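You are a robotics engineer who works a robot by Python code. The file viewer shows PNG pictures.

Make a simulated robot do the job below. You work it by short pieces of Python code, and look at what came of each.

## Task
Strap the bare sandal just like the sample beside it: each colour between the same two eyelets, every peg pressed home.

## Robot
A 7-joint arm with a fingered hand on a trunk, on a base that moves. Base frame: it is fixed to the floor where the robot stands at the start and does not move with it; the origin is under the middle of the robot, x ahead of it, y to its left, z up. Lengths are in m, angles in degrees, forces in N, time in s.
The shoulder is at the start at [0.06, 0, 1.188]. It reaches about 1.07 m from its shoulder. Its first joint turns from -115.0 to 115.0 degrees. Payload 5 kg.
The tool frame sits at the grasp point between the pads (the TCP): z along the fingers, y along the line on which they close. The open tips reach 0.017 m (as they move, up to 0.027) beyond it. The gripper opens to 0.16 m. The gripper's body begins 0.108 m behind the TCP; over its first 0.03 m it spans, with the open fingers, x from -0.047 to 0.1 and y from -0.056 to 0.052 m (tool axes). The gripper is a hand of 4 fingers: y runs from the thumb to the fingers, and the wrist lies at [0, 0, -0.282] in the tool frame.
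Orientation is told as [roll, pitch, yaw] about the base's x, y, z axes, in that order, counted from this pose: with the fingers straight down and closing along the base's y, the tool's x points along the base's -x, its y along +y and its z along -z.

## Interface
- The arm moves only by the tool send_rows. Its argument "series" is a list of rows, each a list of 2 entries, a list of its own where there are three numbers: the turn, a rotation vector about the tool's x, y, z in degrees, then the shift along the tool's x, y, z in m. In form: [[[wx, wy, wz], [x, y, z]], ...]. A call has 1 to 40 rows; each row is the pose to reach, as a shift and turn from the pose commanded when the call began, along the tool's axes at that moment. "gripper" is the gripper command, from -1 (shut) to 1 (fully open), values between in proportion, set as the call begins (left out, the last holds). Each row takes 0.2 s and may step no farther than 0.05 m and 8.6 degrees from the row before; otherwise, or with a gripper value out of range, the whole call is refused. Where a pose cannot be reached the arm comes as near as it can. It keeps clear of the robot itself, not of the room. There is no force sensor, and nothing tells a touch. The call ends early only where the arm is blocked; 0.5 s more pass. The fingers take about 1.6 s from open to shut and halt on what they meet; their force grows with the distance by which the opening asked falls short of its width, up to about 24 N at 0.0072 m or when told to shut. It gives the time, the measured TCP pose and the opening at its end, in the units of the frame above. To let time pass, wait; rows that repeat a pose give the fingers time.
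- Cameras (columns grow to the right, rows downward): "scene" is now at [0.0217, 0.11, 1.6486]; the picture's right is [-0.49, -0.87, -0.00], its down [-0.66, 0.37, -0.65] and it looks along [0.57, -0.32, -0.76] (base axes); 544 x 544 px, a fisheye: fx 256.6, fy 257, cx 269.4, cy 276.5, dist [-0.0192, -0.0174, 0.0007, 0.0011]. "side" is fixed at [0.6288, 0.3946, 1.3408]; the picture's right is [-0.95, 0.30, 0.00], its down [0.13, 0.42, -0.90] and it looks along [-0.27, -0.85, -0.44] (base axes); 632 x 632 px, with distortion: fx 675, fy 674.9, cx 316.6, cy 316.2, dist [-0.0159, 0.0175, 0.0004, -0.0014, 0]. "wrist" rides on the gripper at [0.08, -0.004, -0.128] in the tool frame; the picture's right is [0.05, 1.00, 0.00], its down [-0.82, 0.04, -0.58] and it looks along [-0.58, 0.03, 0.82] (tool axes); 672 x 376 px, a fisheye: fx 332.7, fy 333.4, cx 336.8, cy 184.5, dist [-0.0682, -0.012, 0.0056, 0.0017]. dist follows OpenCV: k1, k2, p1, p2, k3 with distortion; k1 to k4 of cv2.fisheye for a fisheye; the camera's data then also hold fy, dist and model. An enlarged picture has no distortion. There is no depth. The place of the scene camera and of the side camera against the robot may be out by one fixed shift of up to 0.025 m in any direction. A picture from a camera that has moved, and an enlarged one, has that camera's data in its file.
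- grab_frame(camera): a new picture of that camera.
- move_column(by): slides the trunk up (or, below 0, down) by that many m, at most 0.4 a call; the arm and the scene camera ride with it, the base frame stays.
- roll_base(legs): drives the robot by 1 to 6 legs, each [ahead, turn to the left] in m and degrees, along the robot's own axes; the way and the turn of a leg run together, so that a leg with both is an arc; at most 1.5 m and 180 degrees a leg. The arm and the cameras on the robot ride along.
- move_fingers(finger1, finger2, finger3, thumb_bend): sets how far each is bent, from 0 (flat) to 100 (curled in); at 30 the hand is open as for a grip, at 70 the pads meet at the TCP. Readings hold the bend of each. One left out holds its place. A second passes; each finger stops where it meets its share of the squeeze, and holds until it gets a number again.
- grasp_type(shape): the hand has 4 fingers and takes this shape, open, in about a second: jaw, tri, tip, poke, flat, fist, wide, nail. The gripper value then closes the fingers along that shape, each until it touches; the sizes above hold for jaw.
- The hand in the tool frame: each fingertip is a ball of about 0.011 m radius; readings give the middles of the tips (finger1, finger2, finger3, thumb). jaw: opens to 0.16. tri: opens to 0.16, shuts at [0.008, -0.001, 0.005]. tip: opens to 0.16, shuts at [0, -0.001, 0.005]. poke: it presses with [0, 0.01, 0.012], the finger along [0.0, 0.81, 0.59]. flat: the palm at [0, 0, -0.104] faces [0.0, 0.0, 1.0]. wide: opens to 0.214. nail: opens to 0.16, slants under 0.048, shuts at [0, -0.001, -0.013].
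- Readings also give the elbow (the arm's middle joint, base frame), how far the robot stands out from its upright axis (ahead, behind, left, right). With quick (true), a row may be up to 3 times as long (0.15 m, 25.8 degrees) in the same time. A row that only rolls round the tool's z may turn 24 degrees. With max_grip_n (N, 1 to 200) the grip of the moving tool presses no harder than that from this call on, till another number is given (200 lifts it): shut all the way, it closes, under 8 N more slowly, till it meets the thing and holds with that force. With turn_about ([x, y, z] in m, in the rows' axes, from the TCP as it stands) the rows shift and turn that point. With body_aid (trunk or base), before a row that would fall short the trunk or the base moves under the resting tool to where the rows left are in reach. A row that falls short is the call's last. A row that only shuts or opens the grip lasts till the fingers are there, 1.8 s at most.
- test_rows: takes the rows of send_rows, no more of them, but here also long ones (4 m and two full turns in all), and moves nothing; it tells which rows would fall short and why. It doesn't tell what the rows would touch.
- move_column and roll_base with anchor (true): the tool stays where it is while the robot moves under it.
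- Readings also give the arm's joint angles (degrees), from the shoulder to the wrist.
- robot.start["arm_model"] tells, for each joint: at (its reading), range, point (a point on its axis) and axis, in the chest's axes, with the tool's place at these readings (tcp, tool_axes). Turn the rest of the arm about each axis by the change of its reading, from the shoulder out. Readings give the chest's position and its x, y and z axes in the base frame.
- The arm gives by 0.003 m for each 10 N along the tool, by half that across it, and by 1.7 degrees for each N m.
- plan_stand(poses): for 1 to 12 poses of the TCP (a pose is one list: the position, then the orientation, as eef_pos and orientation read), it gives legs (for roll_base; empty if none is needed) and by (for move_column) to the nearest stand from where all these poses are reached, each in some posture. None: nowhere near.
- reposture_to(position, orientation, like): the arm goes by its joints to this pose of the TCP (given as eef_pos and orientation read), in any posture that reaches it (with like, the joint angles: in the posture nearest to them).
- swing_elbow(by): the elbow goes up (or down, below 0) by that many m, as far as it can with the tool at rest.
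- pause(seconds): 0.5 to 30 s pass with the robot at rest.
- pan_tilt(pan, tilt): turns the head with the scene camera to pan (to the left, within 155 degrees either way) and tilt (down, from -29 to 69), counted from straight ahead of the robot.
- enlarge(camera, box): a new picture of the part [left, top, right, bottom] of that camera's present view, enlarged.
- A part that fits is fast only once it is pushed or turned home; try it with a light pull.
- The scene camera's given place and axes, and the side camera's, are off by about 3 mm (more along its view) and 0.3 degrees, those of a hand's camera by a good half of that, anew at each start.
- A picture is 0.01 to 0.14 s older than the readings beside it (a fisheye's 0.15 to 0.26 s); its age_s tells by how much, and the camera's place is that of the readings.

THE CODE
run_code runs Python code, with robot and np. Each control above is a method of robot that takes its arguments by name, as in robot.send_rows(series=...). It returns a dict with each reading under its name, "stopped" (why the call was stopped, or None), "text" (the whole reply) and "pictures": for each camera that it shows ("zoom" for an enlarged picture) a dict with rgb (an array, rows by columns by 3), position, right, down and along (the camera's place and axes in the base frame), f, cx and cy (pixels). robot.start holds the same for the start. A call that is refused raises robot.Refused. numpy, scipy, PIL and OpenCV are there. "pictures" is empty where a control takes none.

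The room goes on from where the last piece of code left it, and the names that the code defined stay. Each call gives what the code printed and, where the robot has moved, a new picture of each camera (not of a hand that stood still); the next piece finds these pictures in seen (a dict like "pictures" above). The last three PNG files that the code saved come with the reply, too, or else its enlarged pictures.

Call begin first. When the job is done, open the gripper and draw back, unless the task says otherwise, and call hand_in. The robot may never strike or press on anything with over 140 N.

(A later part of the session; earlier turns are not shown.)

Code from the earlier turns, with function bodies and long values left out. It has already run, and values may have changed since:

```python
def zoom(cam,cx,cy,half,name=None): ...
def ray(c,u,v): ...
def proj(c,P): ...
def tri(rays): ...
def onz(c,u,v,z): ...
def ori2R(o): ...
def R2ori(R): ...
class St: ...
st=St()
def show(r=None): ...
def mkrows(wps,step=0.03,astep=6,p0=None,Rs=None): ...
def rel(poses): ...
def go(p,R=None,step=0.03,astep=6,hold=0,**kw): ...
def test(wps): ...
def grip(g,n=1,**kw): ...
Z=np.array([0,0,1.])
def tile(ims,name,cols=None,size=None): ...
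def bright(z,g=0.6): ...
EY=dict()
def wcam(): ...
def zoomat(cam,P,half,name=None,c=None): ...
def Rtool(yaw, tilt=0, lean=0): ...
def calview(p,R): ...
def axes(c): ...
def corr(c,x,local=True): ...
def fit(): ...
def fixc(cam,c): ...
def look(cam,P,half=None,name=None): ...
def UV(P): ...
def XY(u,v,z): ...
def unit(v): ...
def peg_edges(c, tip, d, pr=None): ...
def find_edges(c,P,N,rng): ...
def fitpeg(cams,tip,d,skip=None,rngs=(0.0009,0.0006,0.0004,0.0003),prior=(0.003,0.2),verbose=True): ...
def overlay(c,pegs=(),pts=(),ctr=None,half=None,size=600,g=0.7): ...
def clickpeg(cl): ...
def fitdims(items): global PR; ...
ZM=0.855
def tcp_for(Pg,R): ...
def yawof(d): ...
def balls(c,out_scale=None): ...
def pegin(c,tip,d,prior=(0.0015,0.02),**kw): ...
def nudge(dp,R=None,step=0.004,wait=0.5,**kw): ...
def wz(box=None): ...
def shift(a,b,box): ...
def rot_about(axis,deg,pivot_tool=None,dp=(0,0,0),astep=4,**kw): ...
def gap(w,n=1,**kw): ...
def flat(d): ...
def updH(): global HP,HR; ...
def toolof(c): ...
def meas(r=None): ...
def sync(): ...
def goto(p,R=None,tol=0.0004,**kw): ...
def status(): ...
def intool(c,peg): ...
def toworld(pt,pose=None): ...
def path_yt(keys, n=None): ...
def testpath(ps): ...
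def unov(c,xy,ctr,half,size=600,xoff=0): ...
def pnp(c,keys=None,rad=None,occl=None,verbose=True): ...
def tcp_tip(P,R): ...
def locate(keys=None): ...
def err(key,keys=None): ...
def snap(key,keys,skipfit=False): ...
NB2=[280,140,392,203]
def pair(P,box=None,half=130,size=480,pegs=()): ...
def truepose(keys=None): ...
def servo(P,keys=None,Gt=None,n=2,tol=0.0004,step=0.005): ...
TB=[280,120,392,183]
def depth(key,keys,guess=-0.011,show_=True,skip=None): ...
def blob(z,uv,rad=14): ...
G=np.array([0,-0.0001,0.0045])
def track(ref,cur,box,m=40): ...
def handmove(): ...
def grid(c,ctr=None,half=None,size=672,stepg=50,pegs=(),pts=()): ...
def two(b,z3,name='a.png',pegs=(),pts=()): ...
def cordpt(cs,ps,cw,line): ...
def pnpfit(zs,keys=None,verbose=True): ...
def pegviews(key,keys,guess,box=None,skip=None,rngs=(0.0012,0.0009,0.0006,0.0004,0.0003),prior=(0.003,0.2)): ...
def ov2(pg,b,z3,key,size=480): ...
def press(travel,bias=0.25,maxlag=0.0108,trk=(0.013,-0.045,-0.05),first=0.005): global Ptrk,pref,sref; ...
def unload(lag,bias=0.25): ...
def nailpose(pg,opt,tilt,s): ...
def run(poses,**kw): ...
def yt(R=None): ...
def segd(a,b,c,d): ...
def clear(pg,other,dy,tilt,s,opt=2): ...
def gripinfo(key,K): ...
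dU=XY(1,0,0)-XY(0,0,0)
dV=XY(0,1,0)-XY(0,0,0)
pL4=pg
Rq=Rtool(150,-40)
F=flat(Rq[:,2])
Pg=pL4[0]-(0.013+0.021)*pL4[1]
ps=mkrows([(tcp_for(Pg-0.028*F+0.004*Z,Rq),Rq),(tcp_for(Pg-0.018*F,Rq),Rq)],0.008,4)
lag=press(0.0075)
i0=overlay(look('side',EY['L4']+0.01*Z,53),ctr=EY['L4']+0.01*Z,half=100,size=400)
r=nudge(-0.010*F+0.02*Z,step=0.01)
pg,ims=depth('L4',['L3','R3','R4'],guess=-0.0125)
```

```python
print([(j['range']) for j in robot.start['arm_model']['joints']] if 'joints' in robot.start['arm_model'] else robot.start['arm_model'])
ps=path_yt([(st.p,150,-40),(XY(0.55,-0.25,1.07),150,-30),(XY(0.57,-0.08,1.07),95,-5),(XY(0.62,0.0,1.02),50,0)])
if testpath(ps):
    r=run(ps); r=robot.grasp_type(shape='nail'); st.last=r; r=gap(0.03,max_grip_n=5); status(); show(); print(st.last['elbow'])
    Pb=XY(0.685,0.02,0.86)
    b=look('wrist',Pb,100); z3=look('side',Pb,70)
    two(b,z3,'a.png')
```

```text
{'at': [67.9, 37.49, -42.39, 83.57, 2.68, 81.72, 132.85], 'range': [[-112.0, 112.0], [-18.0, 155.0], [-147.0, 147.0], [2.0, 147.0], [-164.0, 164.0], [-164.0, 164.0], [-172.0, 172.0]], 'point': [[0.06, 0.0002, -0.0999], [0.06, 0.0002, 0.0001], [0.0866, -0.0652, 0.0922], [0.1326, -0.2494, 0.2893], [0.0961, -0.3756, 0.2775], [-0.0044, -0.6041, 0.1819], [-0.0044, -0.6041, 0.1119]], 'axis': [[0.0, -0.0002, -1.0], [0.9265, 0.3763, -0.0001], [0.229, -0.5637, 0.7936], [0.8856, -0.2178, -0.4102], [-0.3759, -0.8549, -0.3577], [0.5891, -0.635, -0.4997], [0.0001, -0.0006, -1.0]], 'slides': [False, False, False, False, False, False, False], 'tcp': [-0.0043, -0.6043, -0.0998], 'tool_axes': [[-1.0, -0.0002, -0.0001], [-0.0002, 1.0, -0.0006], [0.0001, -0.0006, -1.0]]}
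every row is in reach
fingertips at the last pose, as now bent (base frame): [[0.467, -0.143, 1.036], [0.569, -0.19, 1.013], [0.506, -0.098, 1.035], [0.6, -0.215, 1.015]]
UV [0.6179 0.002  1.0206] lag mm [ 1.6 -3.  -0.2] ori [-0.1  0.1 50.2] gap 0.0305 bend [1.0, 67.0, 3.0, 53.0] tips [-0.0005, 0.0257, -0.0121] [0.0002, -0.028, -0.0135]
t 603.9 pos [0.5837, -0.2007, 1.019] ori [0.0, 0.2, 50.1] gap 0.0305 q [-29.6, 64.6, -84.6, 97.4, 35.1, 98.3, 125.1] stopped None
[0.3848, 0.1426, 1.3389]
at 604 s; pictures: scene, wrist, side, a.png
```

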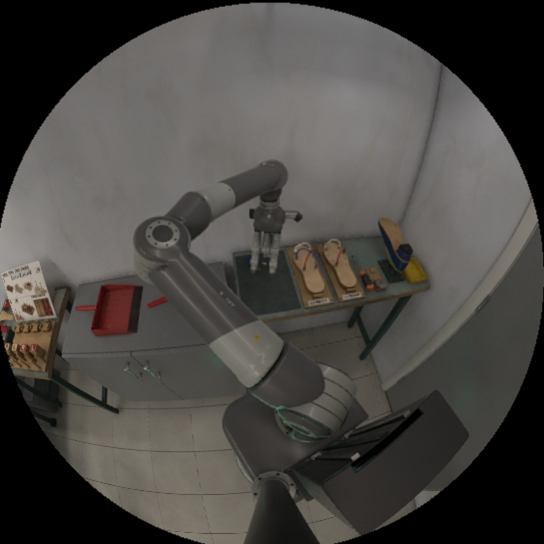

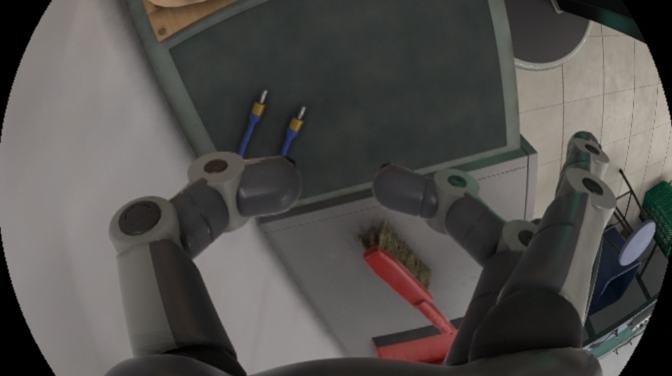

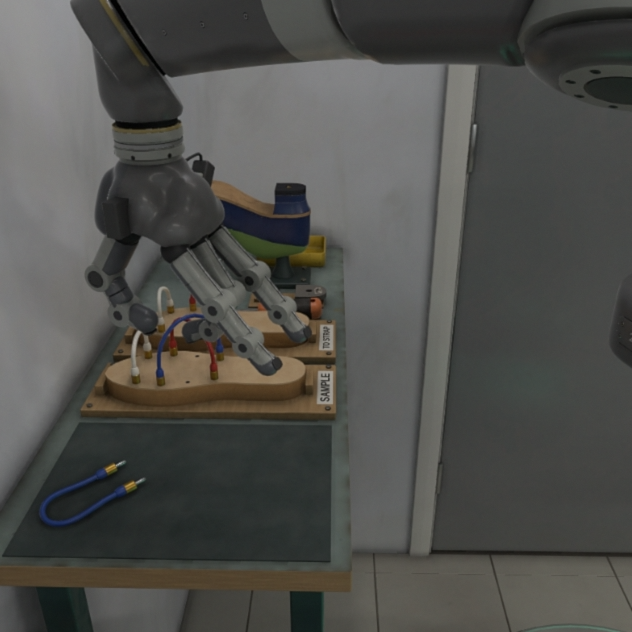

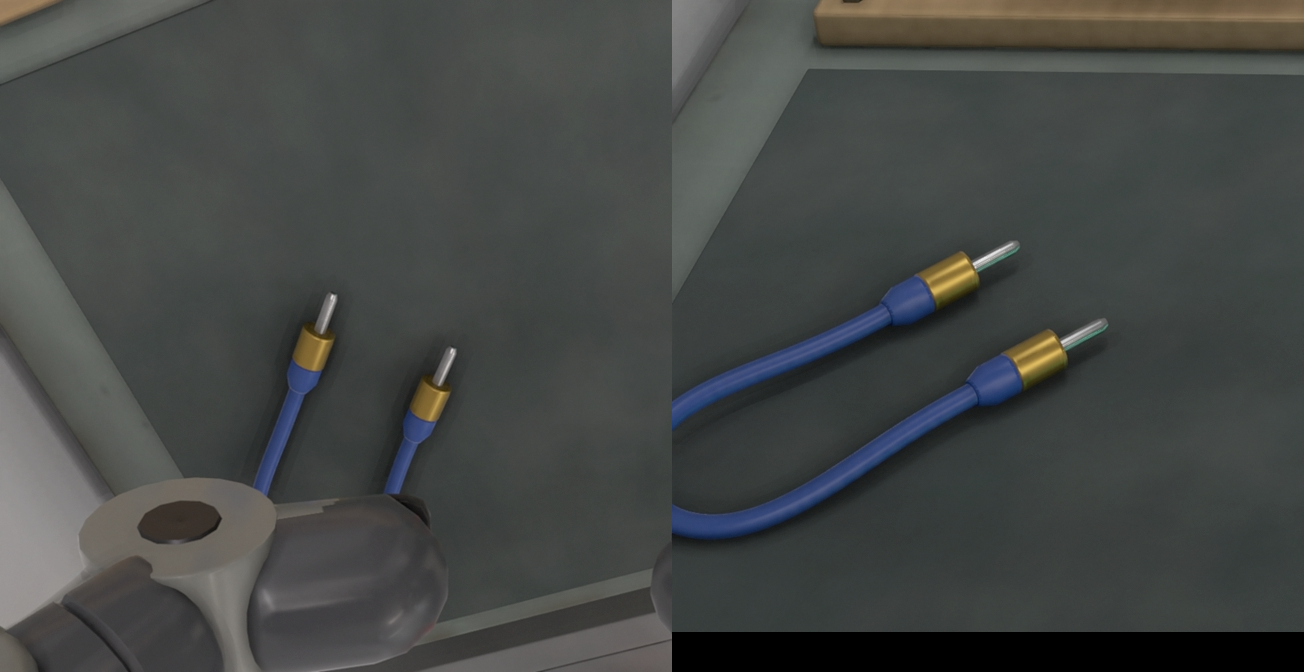

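```python
bA=fitpeg([b,z3],*clickpeg([(b,(333,292),(296,393)),(z3,(1019-672,245),(886-672,313))]))
bB=fitpeg([b,z3],*clickpeg([(b,(453,347),(412,442)),(z3,(1108-672,322),(972-672,392))]))
two(b,z3,'a.png',pegs=[bA,bB])
for dy in (-15,-10,0,10,15):
    Pt,Rp,th,f1=clear(bB,bA,dy,0,0.006,opt=1); print(dy,UV(Pt),round(th*1000,1),f1,yt(Rp))
```

```text
click len 0.0362 [0.0007 0.0007 0.0012 0.0012]
fit n [46, 57] med res px 0.19 tipUV [ 0.6857 -0.0063  0.861 ] dUV [-0.6964 -0.7173  0.0217]
click len 0.0361 [0.0008 0.0008 0.0009 0.0009]
fit n [53, 57] med res px 0.2 tipUV [0.6573 0.0215 0.8603] dUV [-0.6871 -0.7264 -0.0152]
-15 [0.6697 0.0364 0.8545] -1.4 [0.5791 0.1263 0.8685] (np.float64(12.589231286749026), np.float64(0.0))
-10 [0.6696 0.0363 0.8545] -1.9 [0.5716 0.118  0.8685] (np.float64(17.589231286749026), np.float64(0.0))
0 [0.6694 0.0362 0.8545] -2.0 [0.5587 0.0996 0.8685] (np.float64(27.58923128674904), np.float64(0.0))
10 [0.6693 0.036  0.8545] -1.8 [0.5492 0.0792 0.8685] (np.float64(37.589231286749026), np.float64(0.0))
15 [0.6692 0.0359 0.8545] -1.6 [0.5459 0.0685 0.8685] (np.float64(42.589231286749026), np.float64(0.0))
at 604 s; pictures: a.png
```

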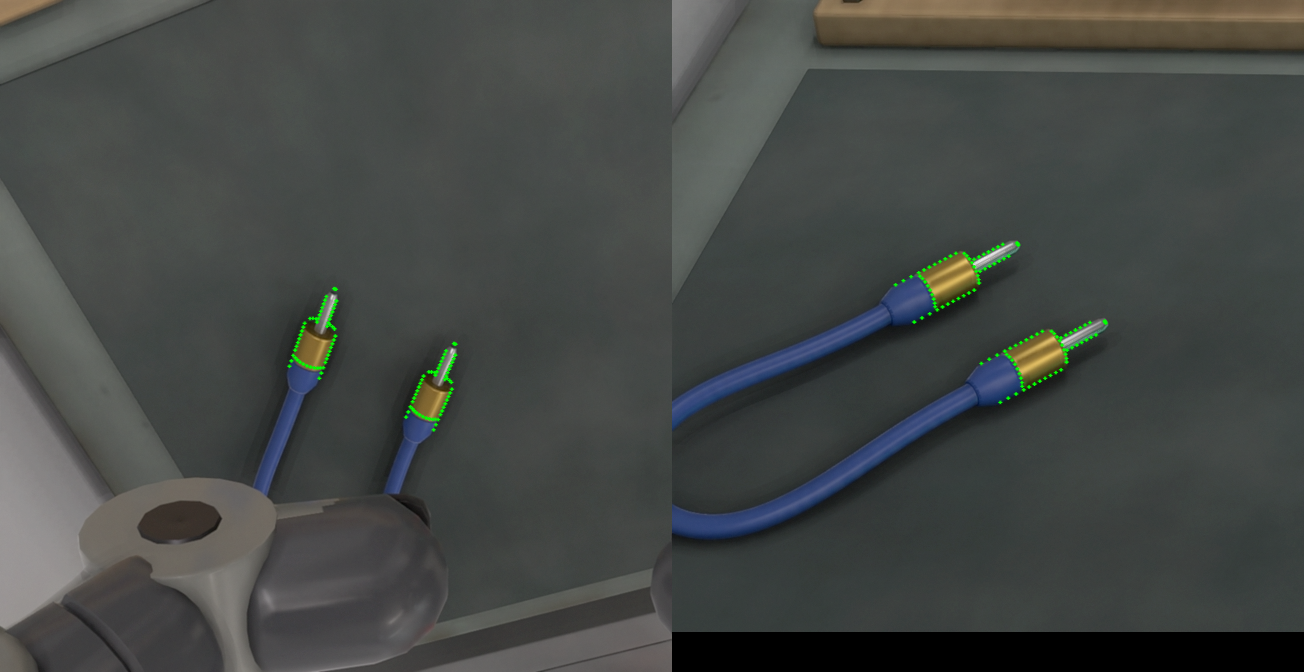

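```python
Pt,Rp,th,f1=clear(bB,bA,0,0,0.006,opt=1); Yp=flat(Rp[:,1])
ps=mkrows([(Pt+0.08*Z,Rp),(Pt+0.025*Z,Rp)],0.02,5)
if testpath(ps):
    r=run(ps,gripper=0.02/0.08-1,max_grip_n=5); r=goto(Pt+0.020*Z+0.002*Yp,Rp); status(); show(); print(st.last['elbow'])
    b2=look('wrist',bB[0]-0.019*bB[1],90); z3=look('side',bB[0]-0.019*bB[1],53)
    p,R=toolof(b2); Pn=p+R@np.array([0,-0.0013,-0.0015])
    two(b2,z3,'a.png',pegs=[bA,bB],pts=[Pn])
```

```text
every row is in reach
fingertips at the last pose, as now bent (base frame): [[0.557, -0.087, 0.893], [0.63, -0.161, 0.89], [0.612, -0.062, 0.89], [0.655, -0.209, 0.892]]
UV [0.6685 0.0362 0.8732] lag mm [-0.6  1.3  1.3] ori [-0.3  0.2 28. ] gap 0.0198 bend [2.0, 71.0, 1.0, 56.0] tips [0.0003, 0.0198, -0.0119] [0.0002, -0.0226, -0.0146]
t 608.0 pos [0.6416, -0.1828, 0.874] ori [-0.4, 0.1, 28.0] gap 0.0198 q [-27.1, 84.1, -81.1, 89.2, 54.1, 97.2, 151.3] stopped None
[0.4233, 0.142, 1.2117]
at 608 s; pictures: scene, wrist, side, a.png
```

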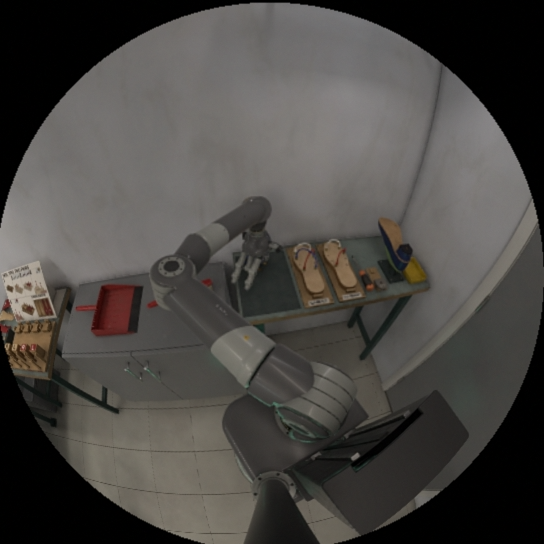

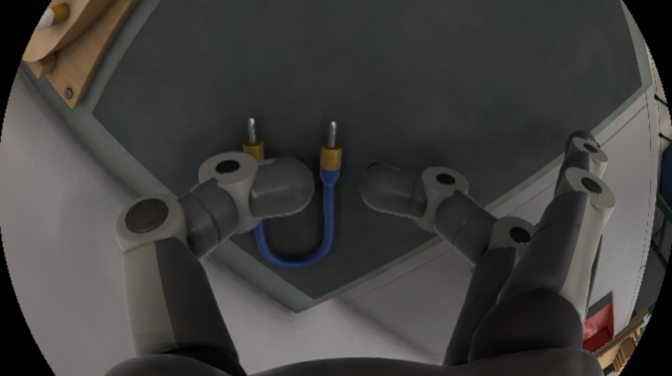

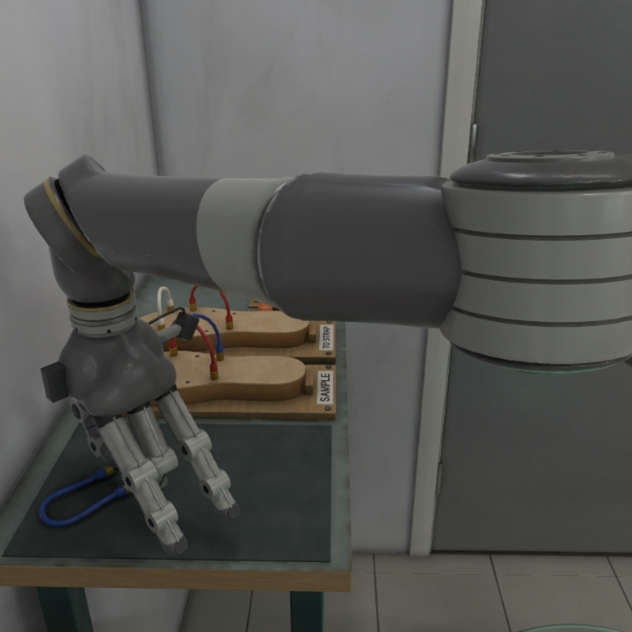

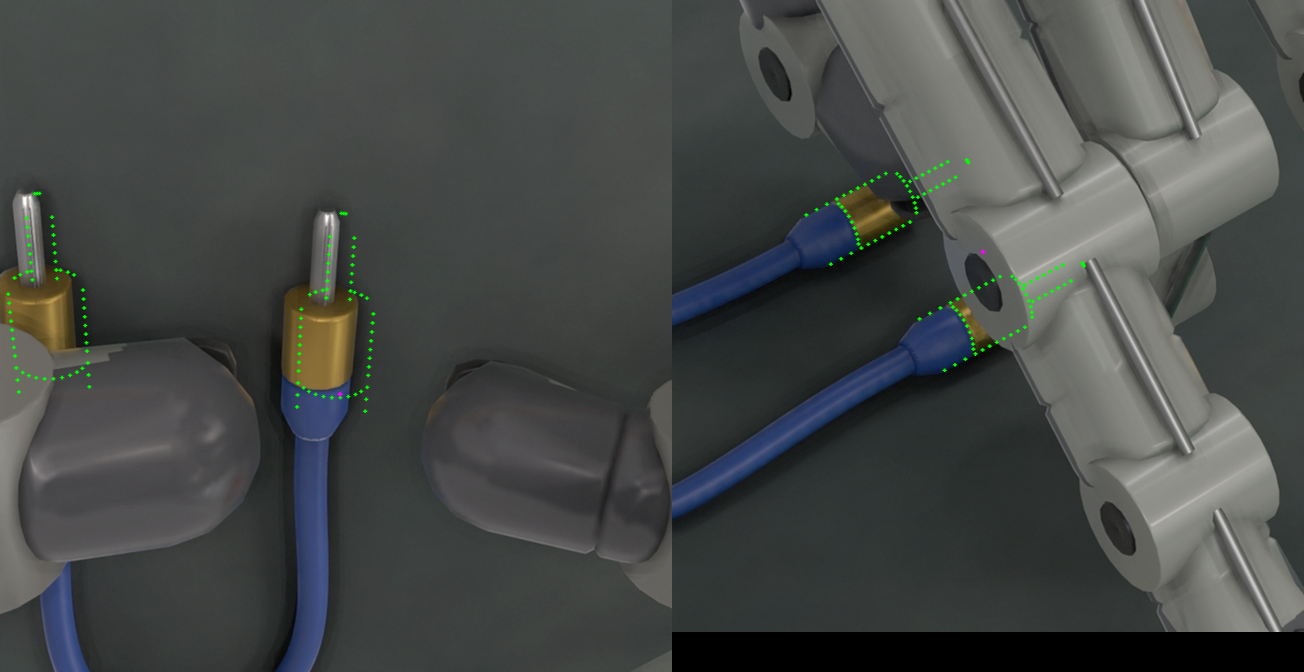

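```python
t=onz(b2,327,211,0.860); k=onz(b2,312,436,0.860); print(np.linalg.norm(t-k))
pg=fitpeg([b2],t,unit(t-k),prior=(0.0008,0.1))
p,R=toolof(b2); Pn=p+R@np.array([0,-0.0013,-0.0015]); tg=pg[0]-0.019*pg[1]+0.002*Yp; e=tg-Pn; e[2]=0; print('e',UV(e)*1000)
r=nudge(e-0.008*Z,step=0.004); status()
r=nudge(-0.007*Z,step=0.003); status()
i1=overlay(look('wrist',bB[0]-0.019*bB[1],90),size=480)
r=nudge(0.009*Yp,step=0.002); status()
i2=overlay(look('wrist',bB[0]-0.019*bB[1],90),size=480)
tile([i1,i2,overlay(look('side',bB[0]-0.03*bB[1],53),size=480)],'a.png',size=480)
```

```text
0.03607256277129779
fit n [56] med res px 0.34 tipUV [0.6576 0.0187 0.8648] dUV [-0.6865 -0.7125  0.1451]
e [-0.2125 -1.7276  0.    ]
UV [0.6684 0.0374 0.8653] lag mm [-0.7 -1.6  1.2] ori [-0.3  0.2 27.9] gap 0.0198 bend [2.0, 71.0, 1.0, 56.0] tips [0.0003, 0.0198, -0.0119] [0.0002, -0.0226, -0.0146]
UV [0.6686 0.0356 0.8603] lag mm [-0.9  0.2 -0.8] ori [-0.3  0.2 27.9] gap 0.0198 bend [2.0, 71.0, 1.0, 56.0] tips [0.0003, 0.0198, -0.0119] [0.0002, -0.0226, -0.0146]
UV [0.6622 0.0424 0.8595] lag mm [-1.  -0.4  0. ] ori [-0.4  0.3 27.9] gap 0.0198 bend [2.0, 71.0, 1.0, 56.0] tips [0.0003, 0.0198, -0.0119] [0.0002, -0.0226, -0.0146]
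at 613 s; pictures: scene, wrist, side, a.png
```

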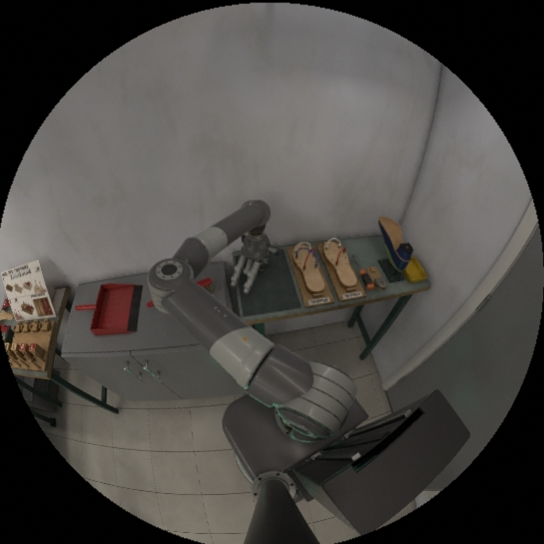

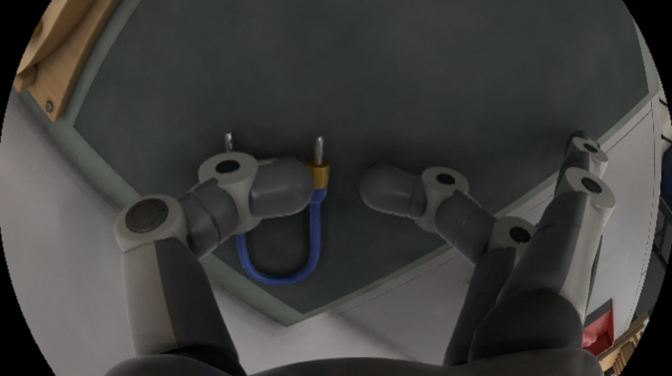

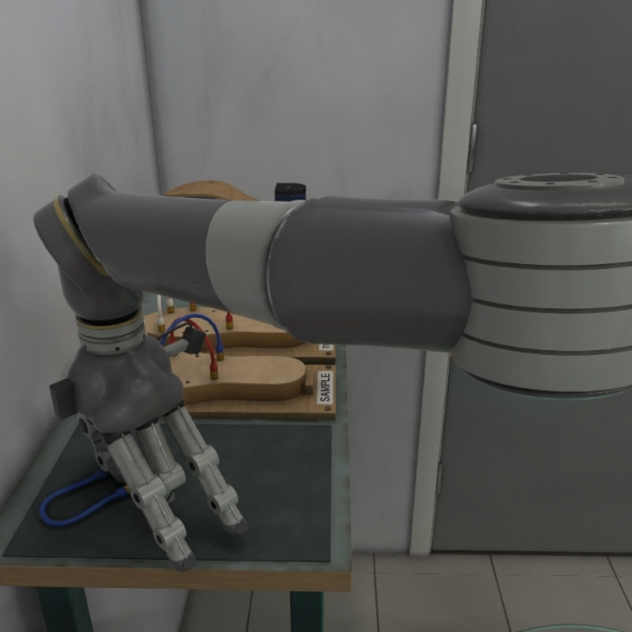

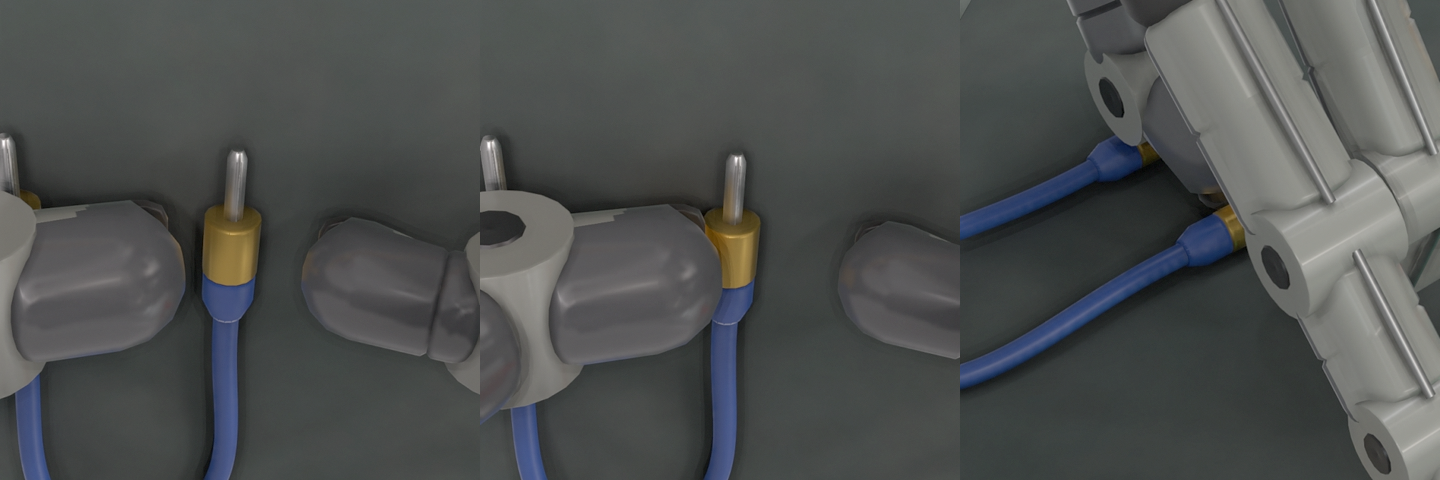

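```python
r=nudge(0.005*Yp-0.0015*Z,step=0.002); status()
for dz in (0.002,0.002,0.0015):
    r=nudge(-dz*Z,step=0.002); status()
tile([overlay(look('wrist',bB[0]-0.019*bB[1],110),size=560),overlay(look('side',bB[0]-0.03*bB[1],53),size=560)],'a.png',size=560)
```

```text
UV [0.6569 0.0455 0.857 ] lag mm [ 0.6 -0.1  1. ] ori [-0.2  0.3 28. ] gap 0.0198 bend [2.0, 71.0, 1.0, 56.0] tips [0.0003, 0.0198, -0.0119] [0.0002, -0.0226, -0.0146]
UV [0.6572 0.0464 0.8556] lag mm [ 0.4 -1.   0.4] ori [-0.2  0.2 27.9] gap 0.0198 bend [2.0, 71.0, 1.0, 56.0] tips [0.0003, 0.0198, -0.0119] [0.0002, -0.0226, -0.0146]
UV [0.6569 0.0459 0.8535] lag mm [ 0.7 -0.5  0.5] ori [-0.3  0.2 27.9] gap 0.0198 bend [2.0, 71.0, 1.0, 56.0] tips [0.0003, 0.0198, -0.0119] [0.0002, -0.0226, -0.0146]
UV [0.6575 0.045  0.8527] lag mm [ 0.1  0.4 -0.2] ori [-0.3  0.2 27.9] gap 0.0199 bend [2.0, 71.0, 1.0, 56.0] tips [0.0003, 0.0198, -0.0119] [0.0002, -0.0226, -0.0146]
at 618 s; pictures: scene, wrist, side, a.png
```

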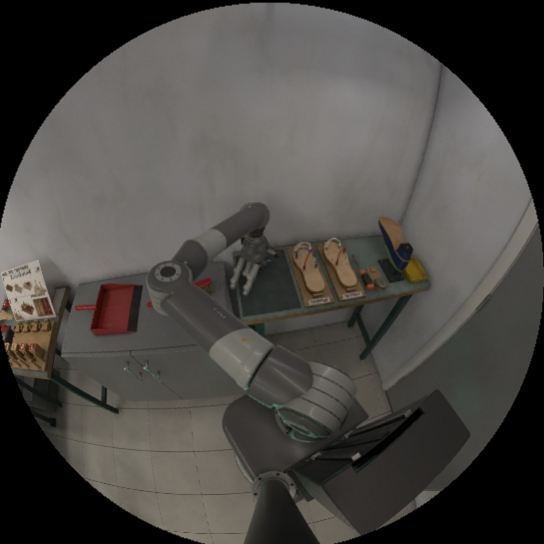

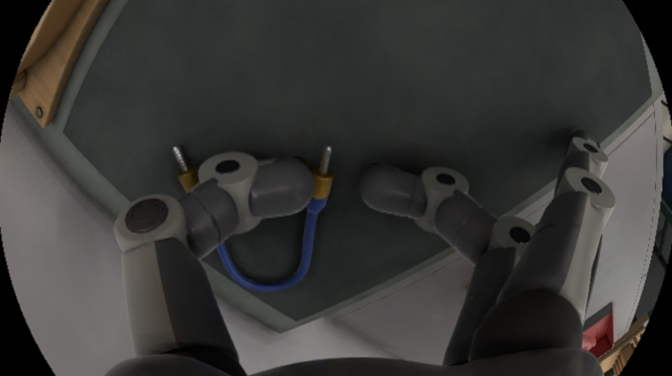

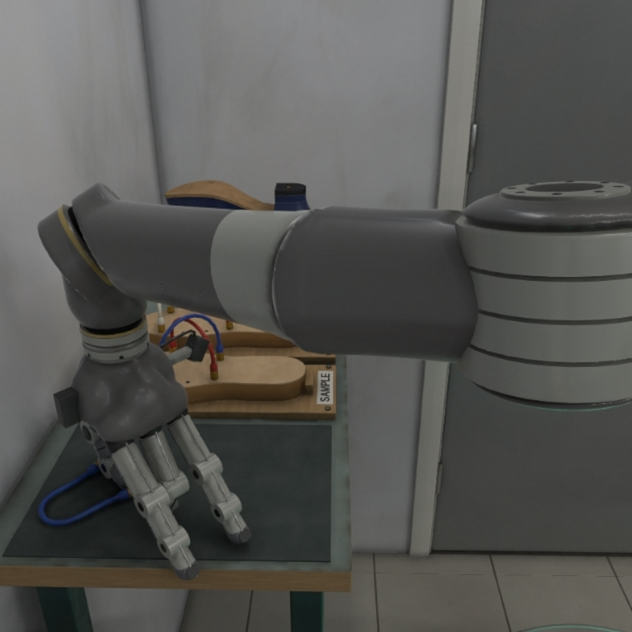

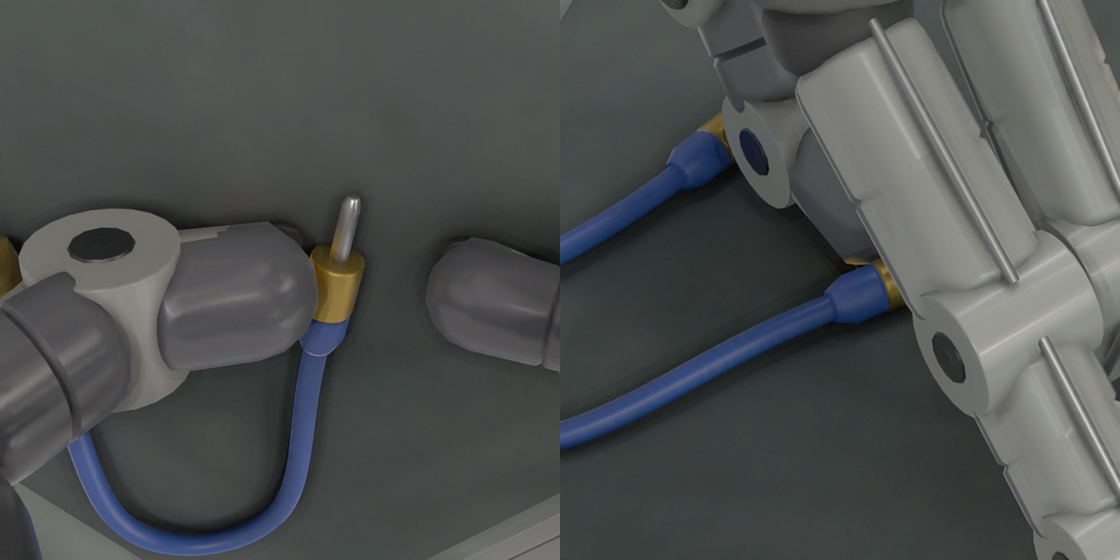

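```python
r=nudge(-0.002*Z,step=0.002); status()
r=grip(-1,1,max_grip_n=5); st.last=robot.pause(seconds=0.5); status()
b1=wz(NB2)
r=nudge(0.016*Z,step=0.004); status()
b2=wz(NB2); z3=look('side',st.p,53)
tile([overlay(b1,size=480),overlay(b2,size=480),overlay(z3,size=480)],'a.png',size=480)
```

```text
UV [0.6579 0.0453 0.851 ] lag mm [-0.3  0.1 -0.5] ori [-0.2  0.2 27.9] gap 0.0203 bend [2.0, 71.0, 1.0, 56.0] tips [0.0003, 0.0198, -0.0119] [0.0004, -0.0222, -0.0138]
UV [0.657  0.046  0.8507] lag mm [ 0.5 -0.6 -0.2] ori [-0.1  0.3 28. ] gap 0.0069 bend [5.0, 74.0, 7.0, 87.0] tips [0.0003, 0.0111, -0.0135] [0.0002, -0.0172, -0.015]
UV [0.6584 0.0444 0.8667] lag mm [-0.9  1.  -0.2] ori [-0.3 -0.1 27.8] gap 0.0027 bend [23.0, 74.0, 22.0, 86.0] tips [-0.0009, 0.01, -0.0119] [0.0, -0.0154, -0.0145]
at 622 s; pictures: scene, wrist, side, a.png
```

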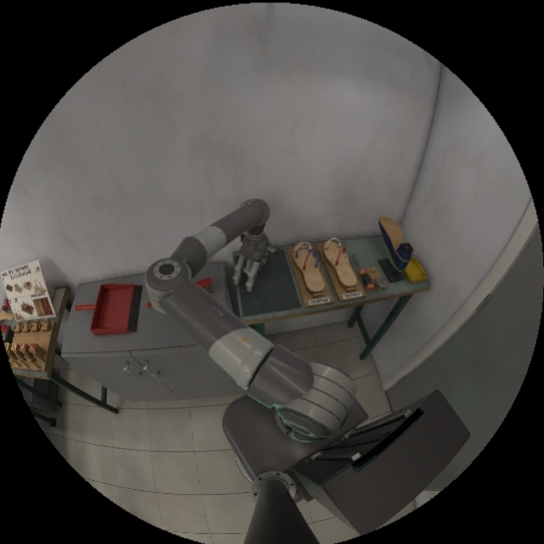

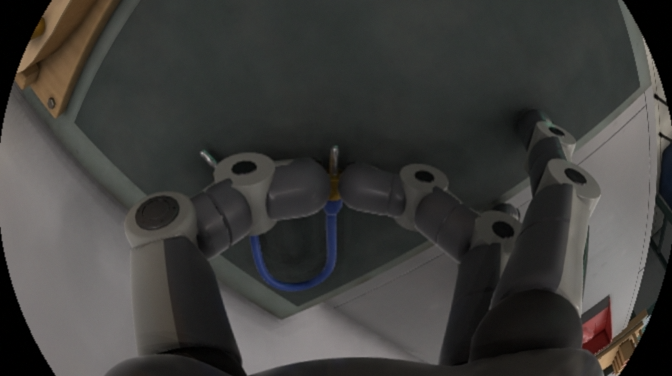

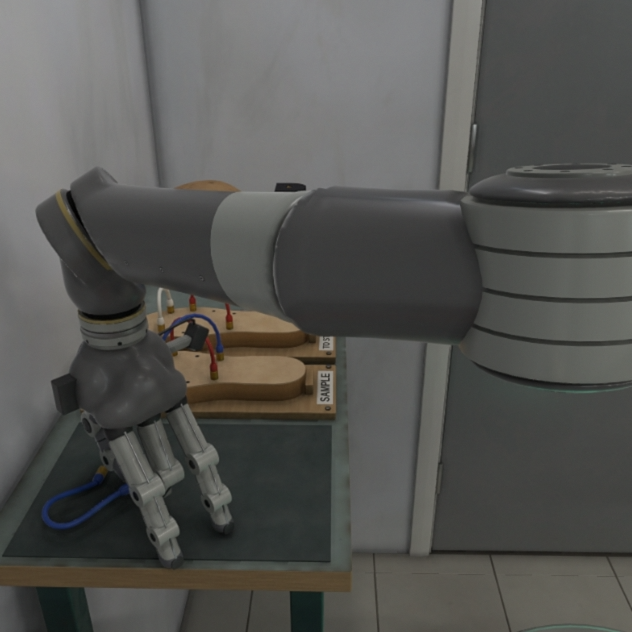

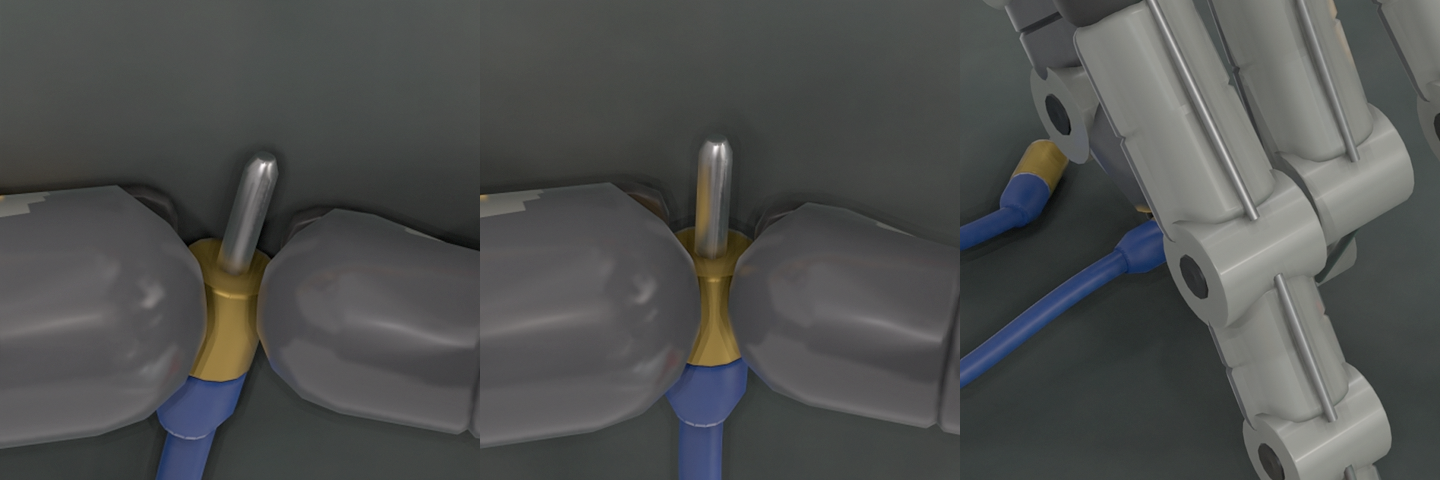

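```python
y0,t0=yt()
r=run(mkrows([(st.p+0.05*Z-0.01*dU,st.R),(XY(0.60,0.05,0.99),st.R)],0.012,5)); st.last=robot.pause(seconds=0.5); status(); print(st.last['elbow'])
ps1=path_yt([(st.p,y0,0),(XY(0.57,0.06,1.0),140,0)]); testpath(ps1)
c=robot.grab_frame(camera='side')['pictures']['side']
```

```text
UV [0.5989 0.0519 0.9892] lag mm [-0.3 -1.2  0.4] ori [ 0.   0.1 27.9] gap 0.0025 bend [23.0, 74.0, 22.0, 86.0] tips [-0.0009, 0.01, -0.0119] [0.0, -0.0154, -0.0145]
[0.3751, 0.1886, 1.2963]
every row is in reach
fingertips at the last pose, as now bent (base frame): [[0.515, -0.225, 0.997], [0.549, -0.136, 1.011], [0.469, -0.186, 0.997], [0.565, -0.117, 1.013]]
at 626 s; pictures: scene, wrist, side
```

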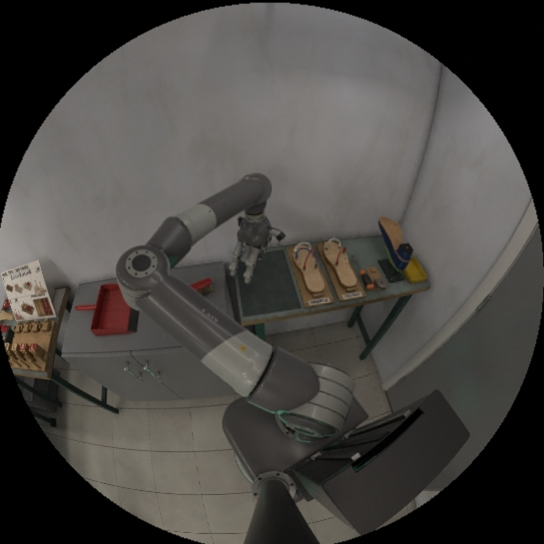

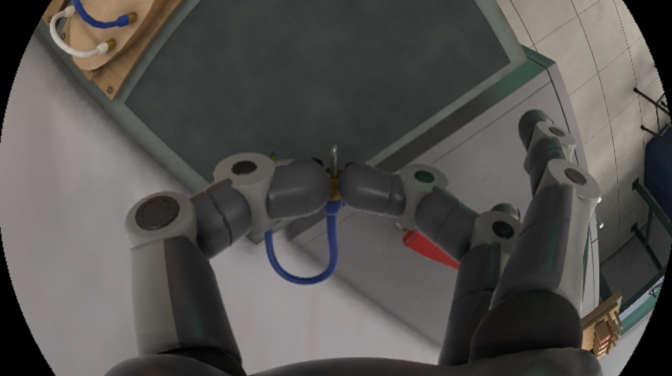

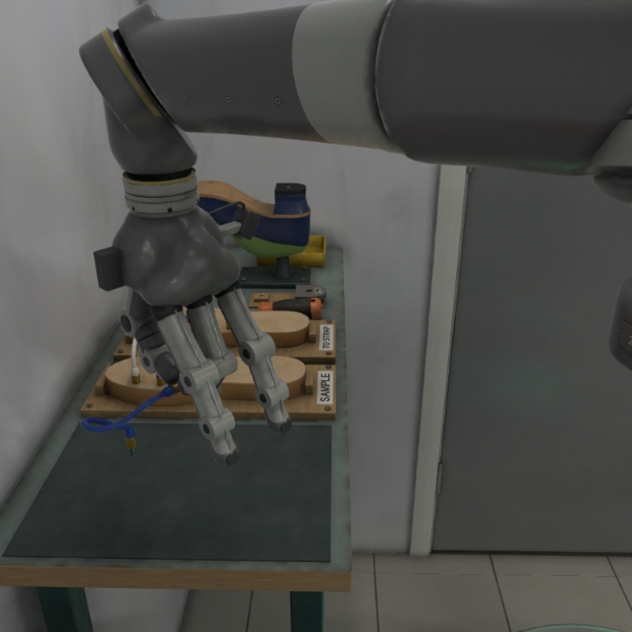

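```python
r=run(ps1)
ps2=path_yt([(st.p,140,0),(XY(0.55,0.085,0.99),255,0)])
if testpath(ps2):
    r=run(ps2); st.last=robot.pause(seconds=1.0); status(); show(); print(st.last['elbow'])
    p,R=meas()
    b=look('wrist',p-0.04*Z,150); z3=look('side',p-0.05*Z,100)
    two(b,z3,'a.png')
```

```text
every row is in reach
fingertips at the last pose, as now bent (base frame): [[0.649, -0.095, 0.987], [0.555, -0.101, 1.001], [0.634, -0.153, 0.987], [0.529, -0.095, 1.003]]
UV [0.5483 0.0857 0.9892] lag mm [0.3 0.1 0.4] ori [  -0.    -0.1 -105. ] gap 0.0019 bend [23.0, 74.0, 22.0, 86.0] tips [-0.0009, 0.01, -0.0119] [-0.0002, -0.0157, -0.0145]
t 636.9 pos [0.5457, -0.099, 0.9889] ori [0.0, -0.2, -105.0] gap 0.0019 q [-20.7, 27.4, -38.9, 111.4, 7.3, 57.1, -30.4] stopped None
[0.2609, 0.0511, 1.4998]
at 637 s; pictures: scene, wrist, side, a.png
```

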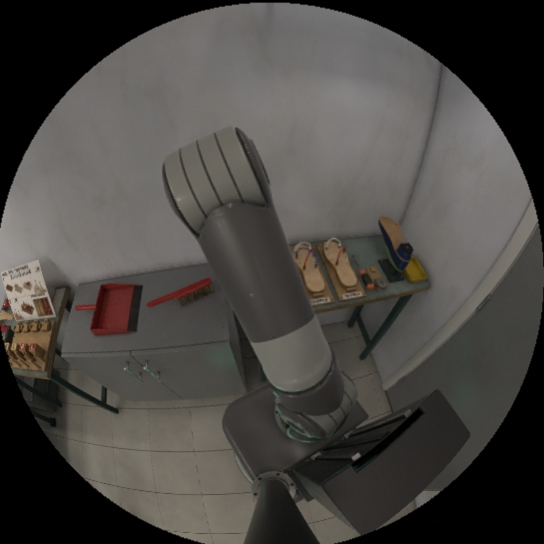

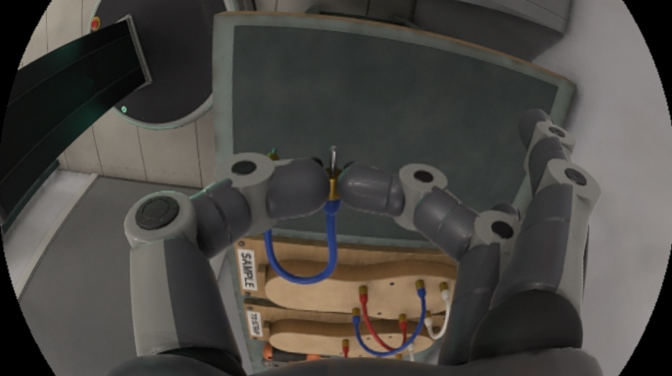

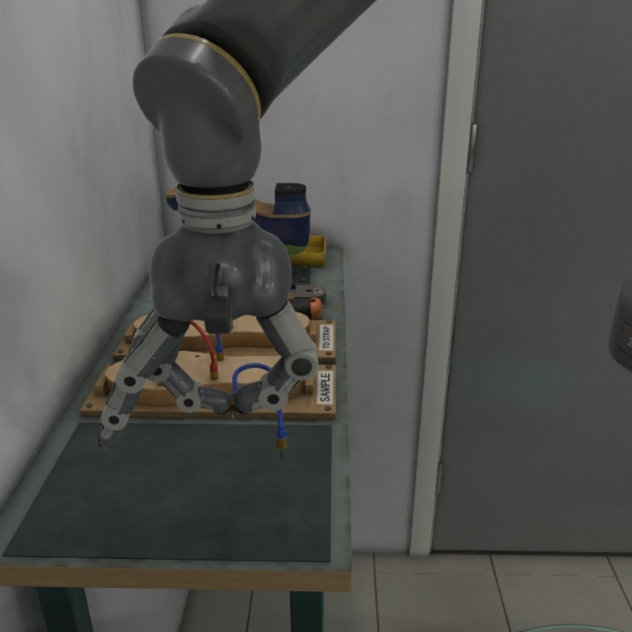

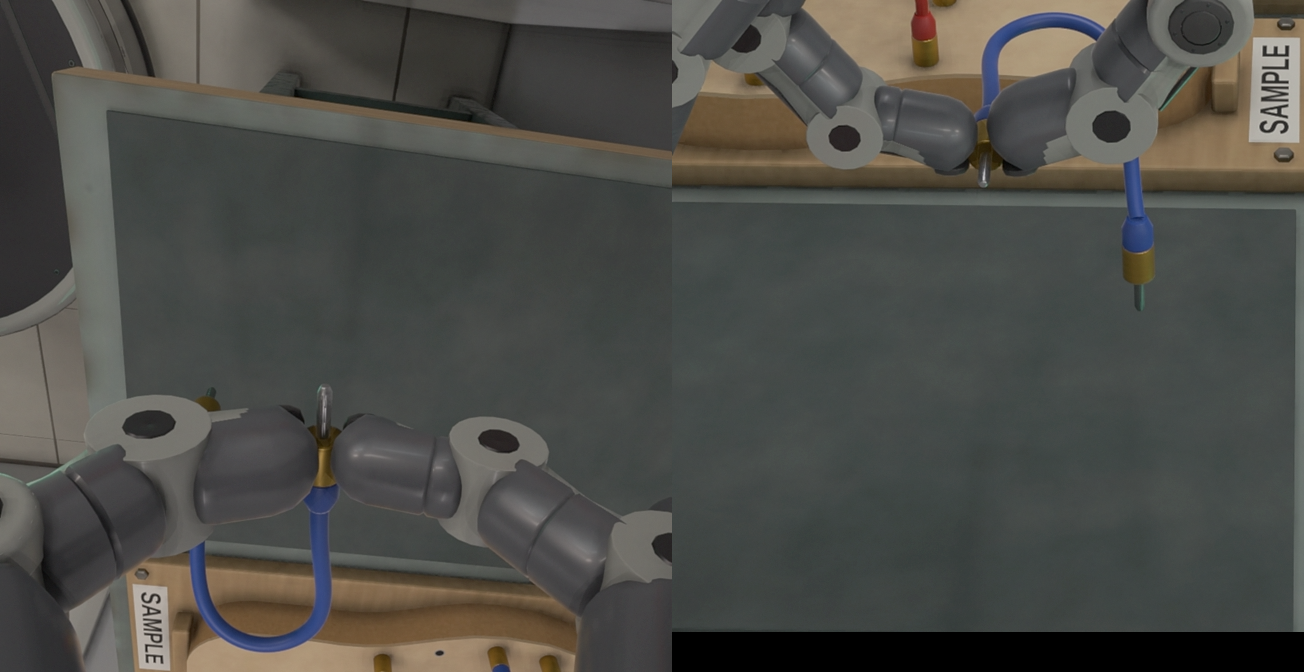

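```python
t,e=tri([ray(b,211,389),ray(z3,468,310)]); print(UV(t),e)
r=robot.move_fingers(finger1=0,finger3=0); st.last=r; status()
h=t[2]-ZM
r=nudge(-(h-0.001)*Z+0.004*dU,step=0.01); status()
ims=[overlay(look('side',XY(0.53,0.06,0.88),100),size=480)]
r=nudge(-0.020*Z-0.022*dV+0.002*dU,step=0.004); status()
ims.append(overlay(look('side',XY(0.53,0.06,0.88),100),size=480))
tile(ims,'a.png',size=480)
```

```text
[0.5068 0.0491 0.9127] [np.float64(0.0003231186997464772), np.float64(0.00032311869974638655)]
UV [0.5483 0.0857 0.9892] lag mm [0.3 0.1 0.4] ori [  -0.    -0.1 -105. ] gap 0.1141 bend [15.0, 74.0, 15.0, 60.0] tips [-0.0009, 0.01, -0.0119] [0.0001, -0.0162, -0.0133]
UV [0.5521 0.0855 0.932 ] lag mm [0.5 0.2 0.9] ori [  -0.1   -0.1 -105.1] gap 0.1151 bend [14.0, 74.0, 13.0, 60.0] tips [-0.0009, 0.01, -0.0119] [0.0001, -0.0162, -0.0133]
UV [0.5558 0.0627 0.913 ] lag mm [-1.2  1.  -0.1] ori [  -0.    -0.1 -105. ] gap 0.1151 bend [14.0, 74.0, 13.0, 60.0] tips [-0.0009, 0.01, -0.0119] [0.0001, -0.0162, -0.0133]
at 643 s; pictures: scene, wrist, side, a.png
```

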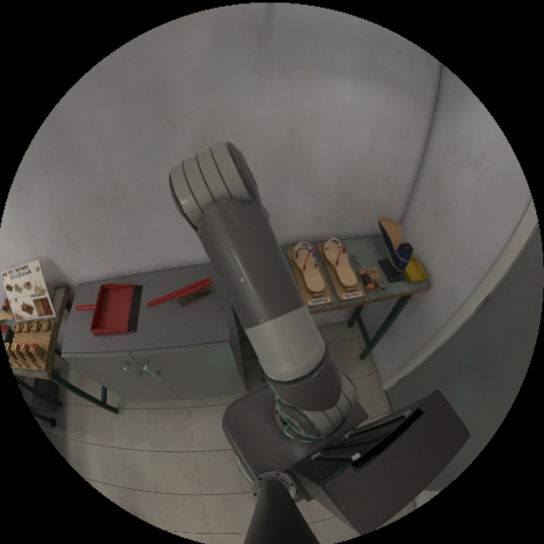

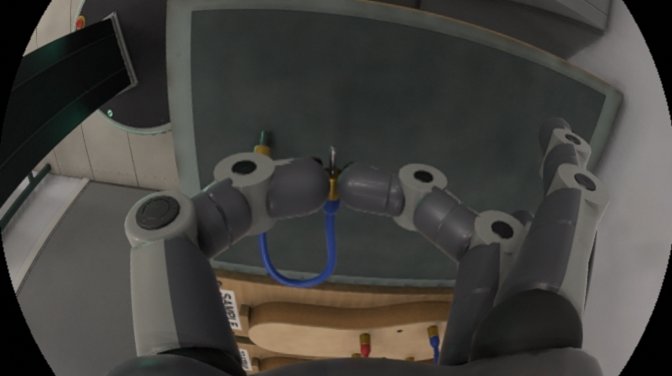

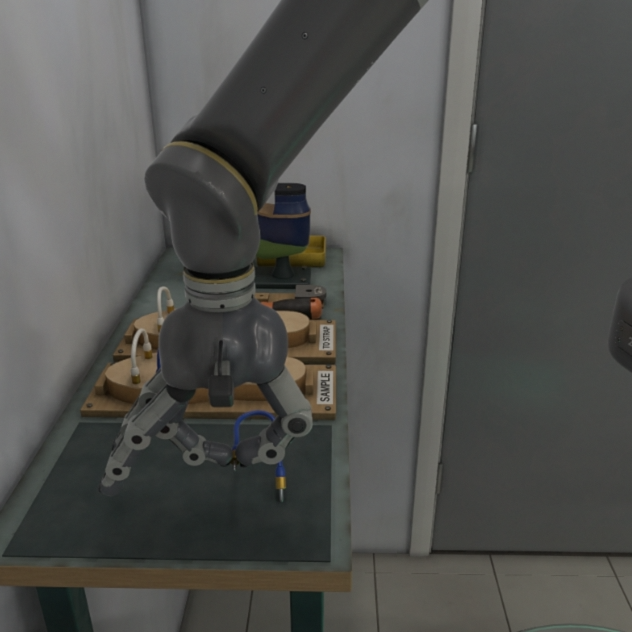

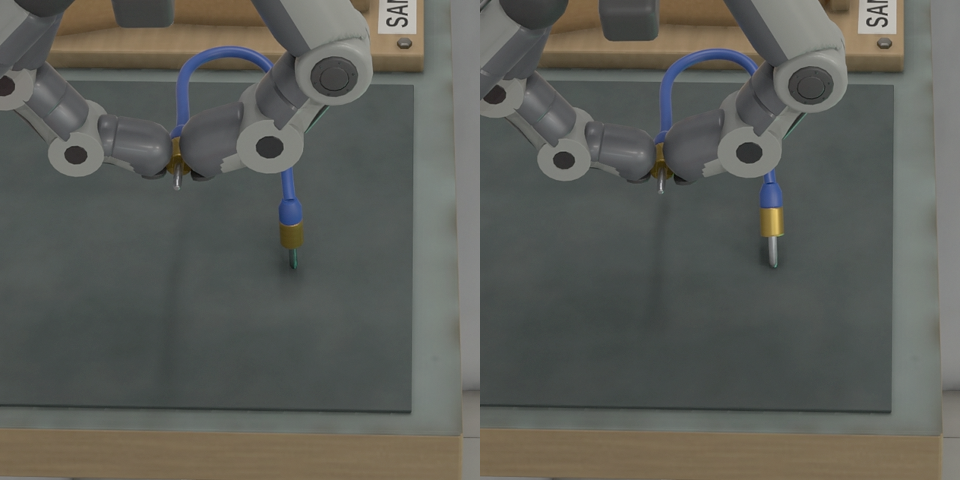

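```python
r=robot.move_fingers(finger1=0,finger3=0); st.last=r; print(r['bend'])
r=nudge(-0.025*Z-0.020*dV+0.003*dU,step=0.004); status()
ims=[overlay(look('side',XY(0.53,0.03,0.87),90),size=480)]
r=nudge(-0.016*Z-0.008*dV+0.006*dU,step=0.004); status()
ims.append(overlay(look('side',XY(0.53,0.03,0.87),90),size=480))
ims.append(overlay(look('wrist',XY(0.54,0.02,0.86),150),size=480))
tile(ims,'a.png',size=480); print(st.last['fingertips'])
```

```text
[8.0, 74.0, 7.0, 60.0]
UV [0.5579 0.0425 0.8879] lag mm [-0.3  1.3  0. ] ori [   0.    -0.1 -105. ] gap 0.1235 bend [7.0, 74.0, 5.0, 60.0] tips [-0.0009, 0.01, -0.0119] [0.0001, -0.0162, -0.0133]
UV [0.5648 0.0349 0.8722] lag mm [-1.1  0.8 -0.4] ori [  -0.1   -0.1 -104.9] gap 0.1235 bend [7.0, 74.0, 5.0, 60.0] tips [-0.0009, 0.01, -0.0119] [0.0001, -0.0162, -0.0133]
[[0.0302, 0.1191, -0.0107], [-0.0009, 0.01, -0.0119], [-0.0305, 0.1212, -0.0108], [0.0001, -0.0162, -0.0133]]
at 648 s; pictures: scene, wrist, side, a.png
```

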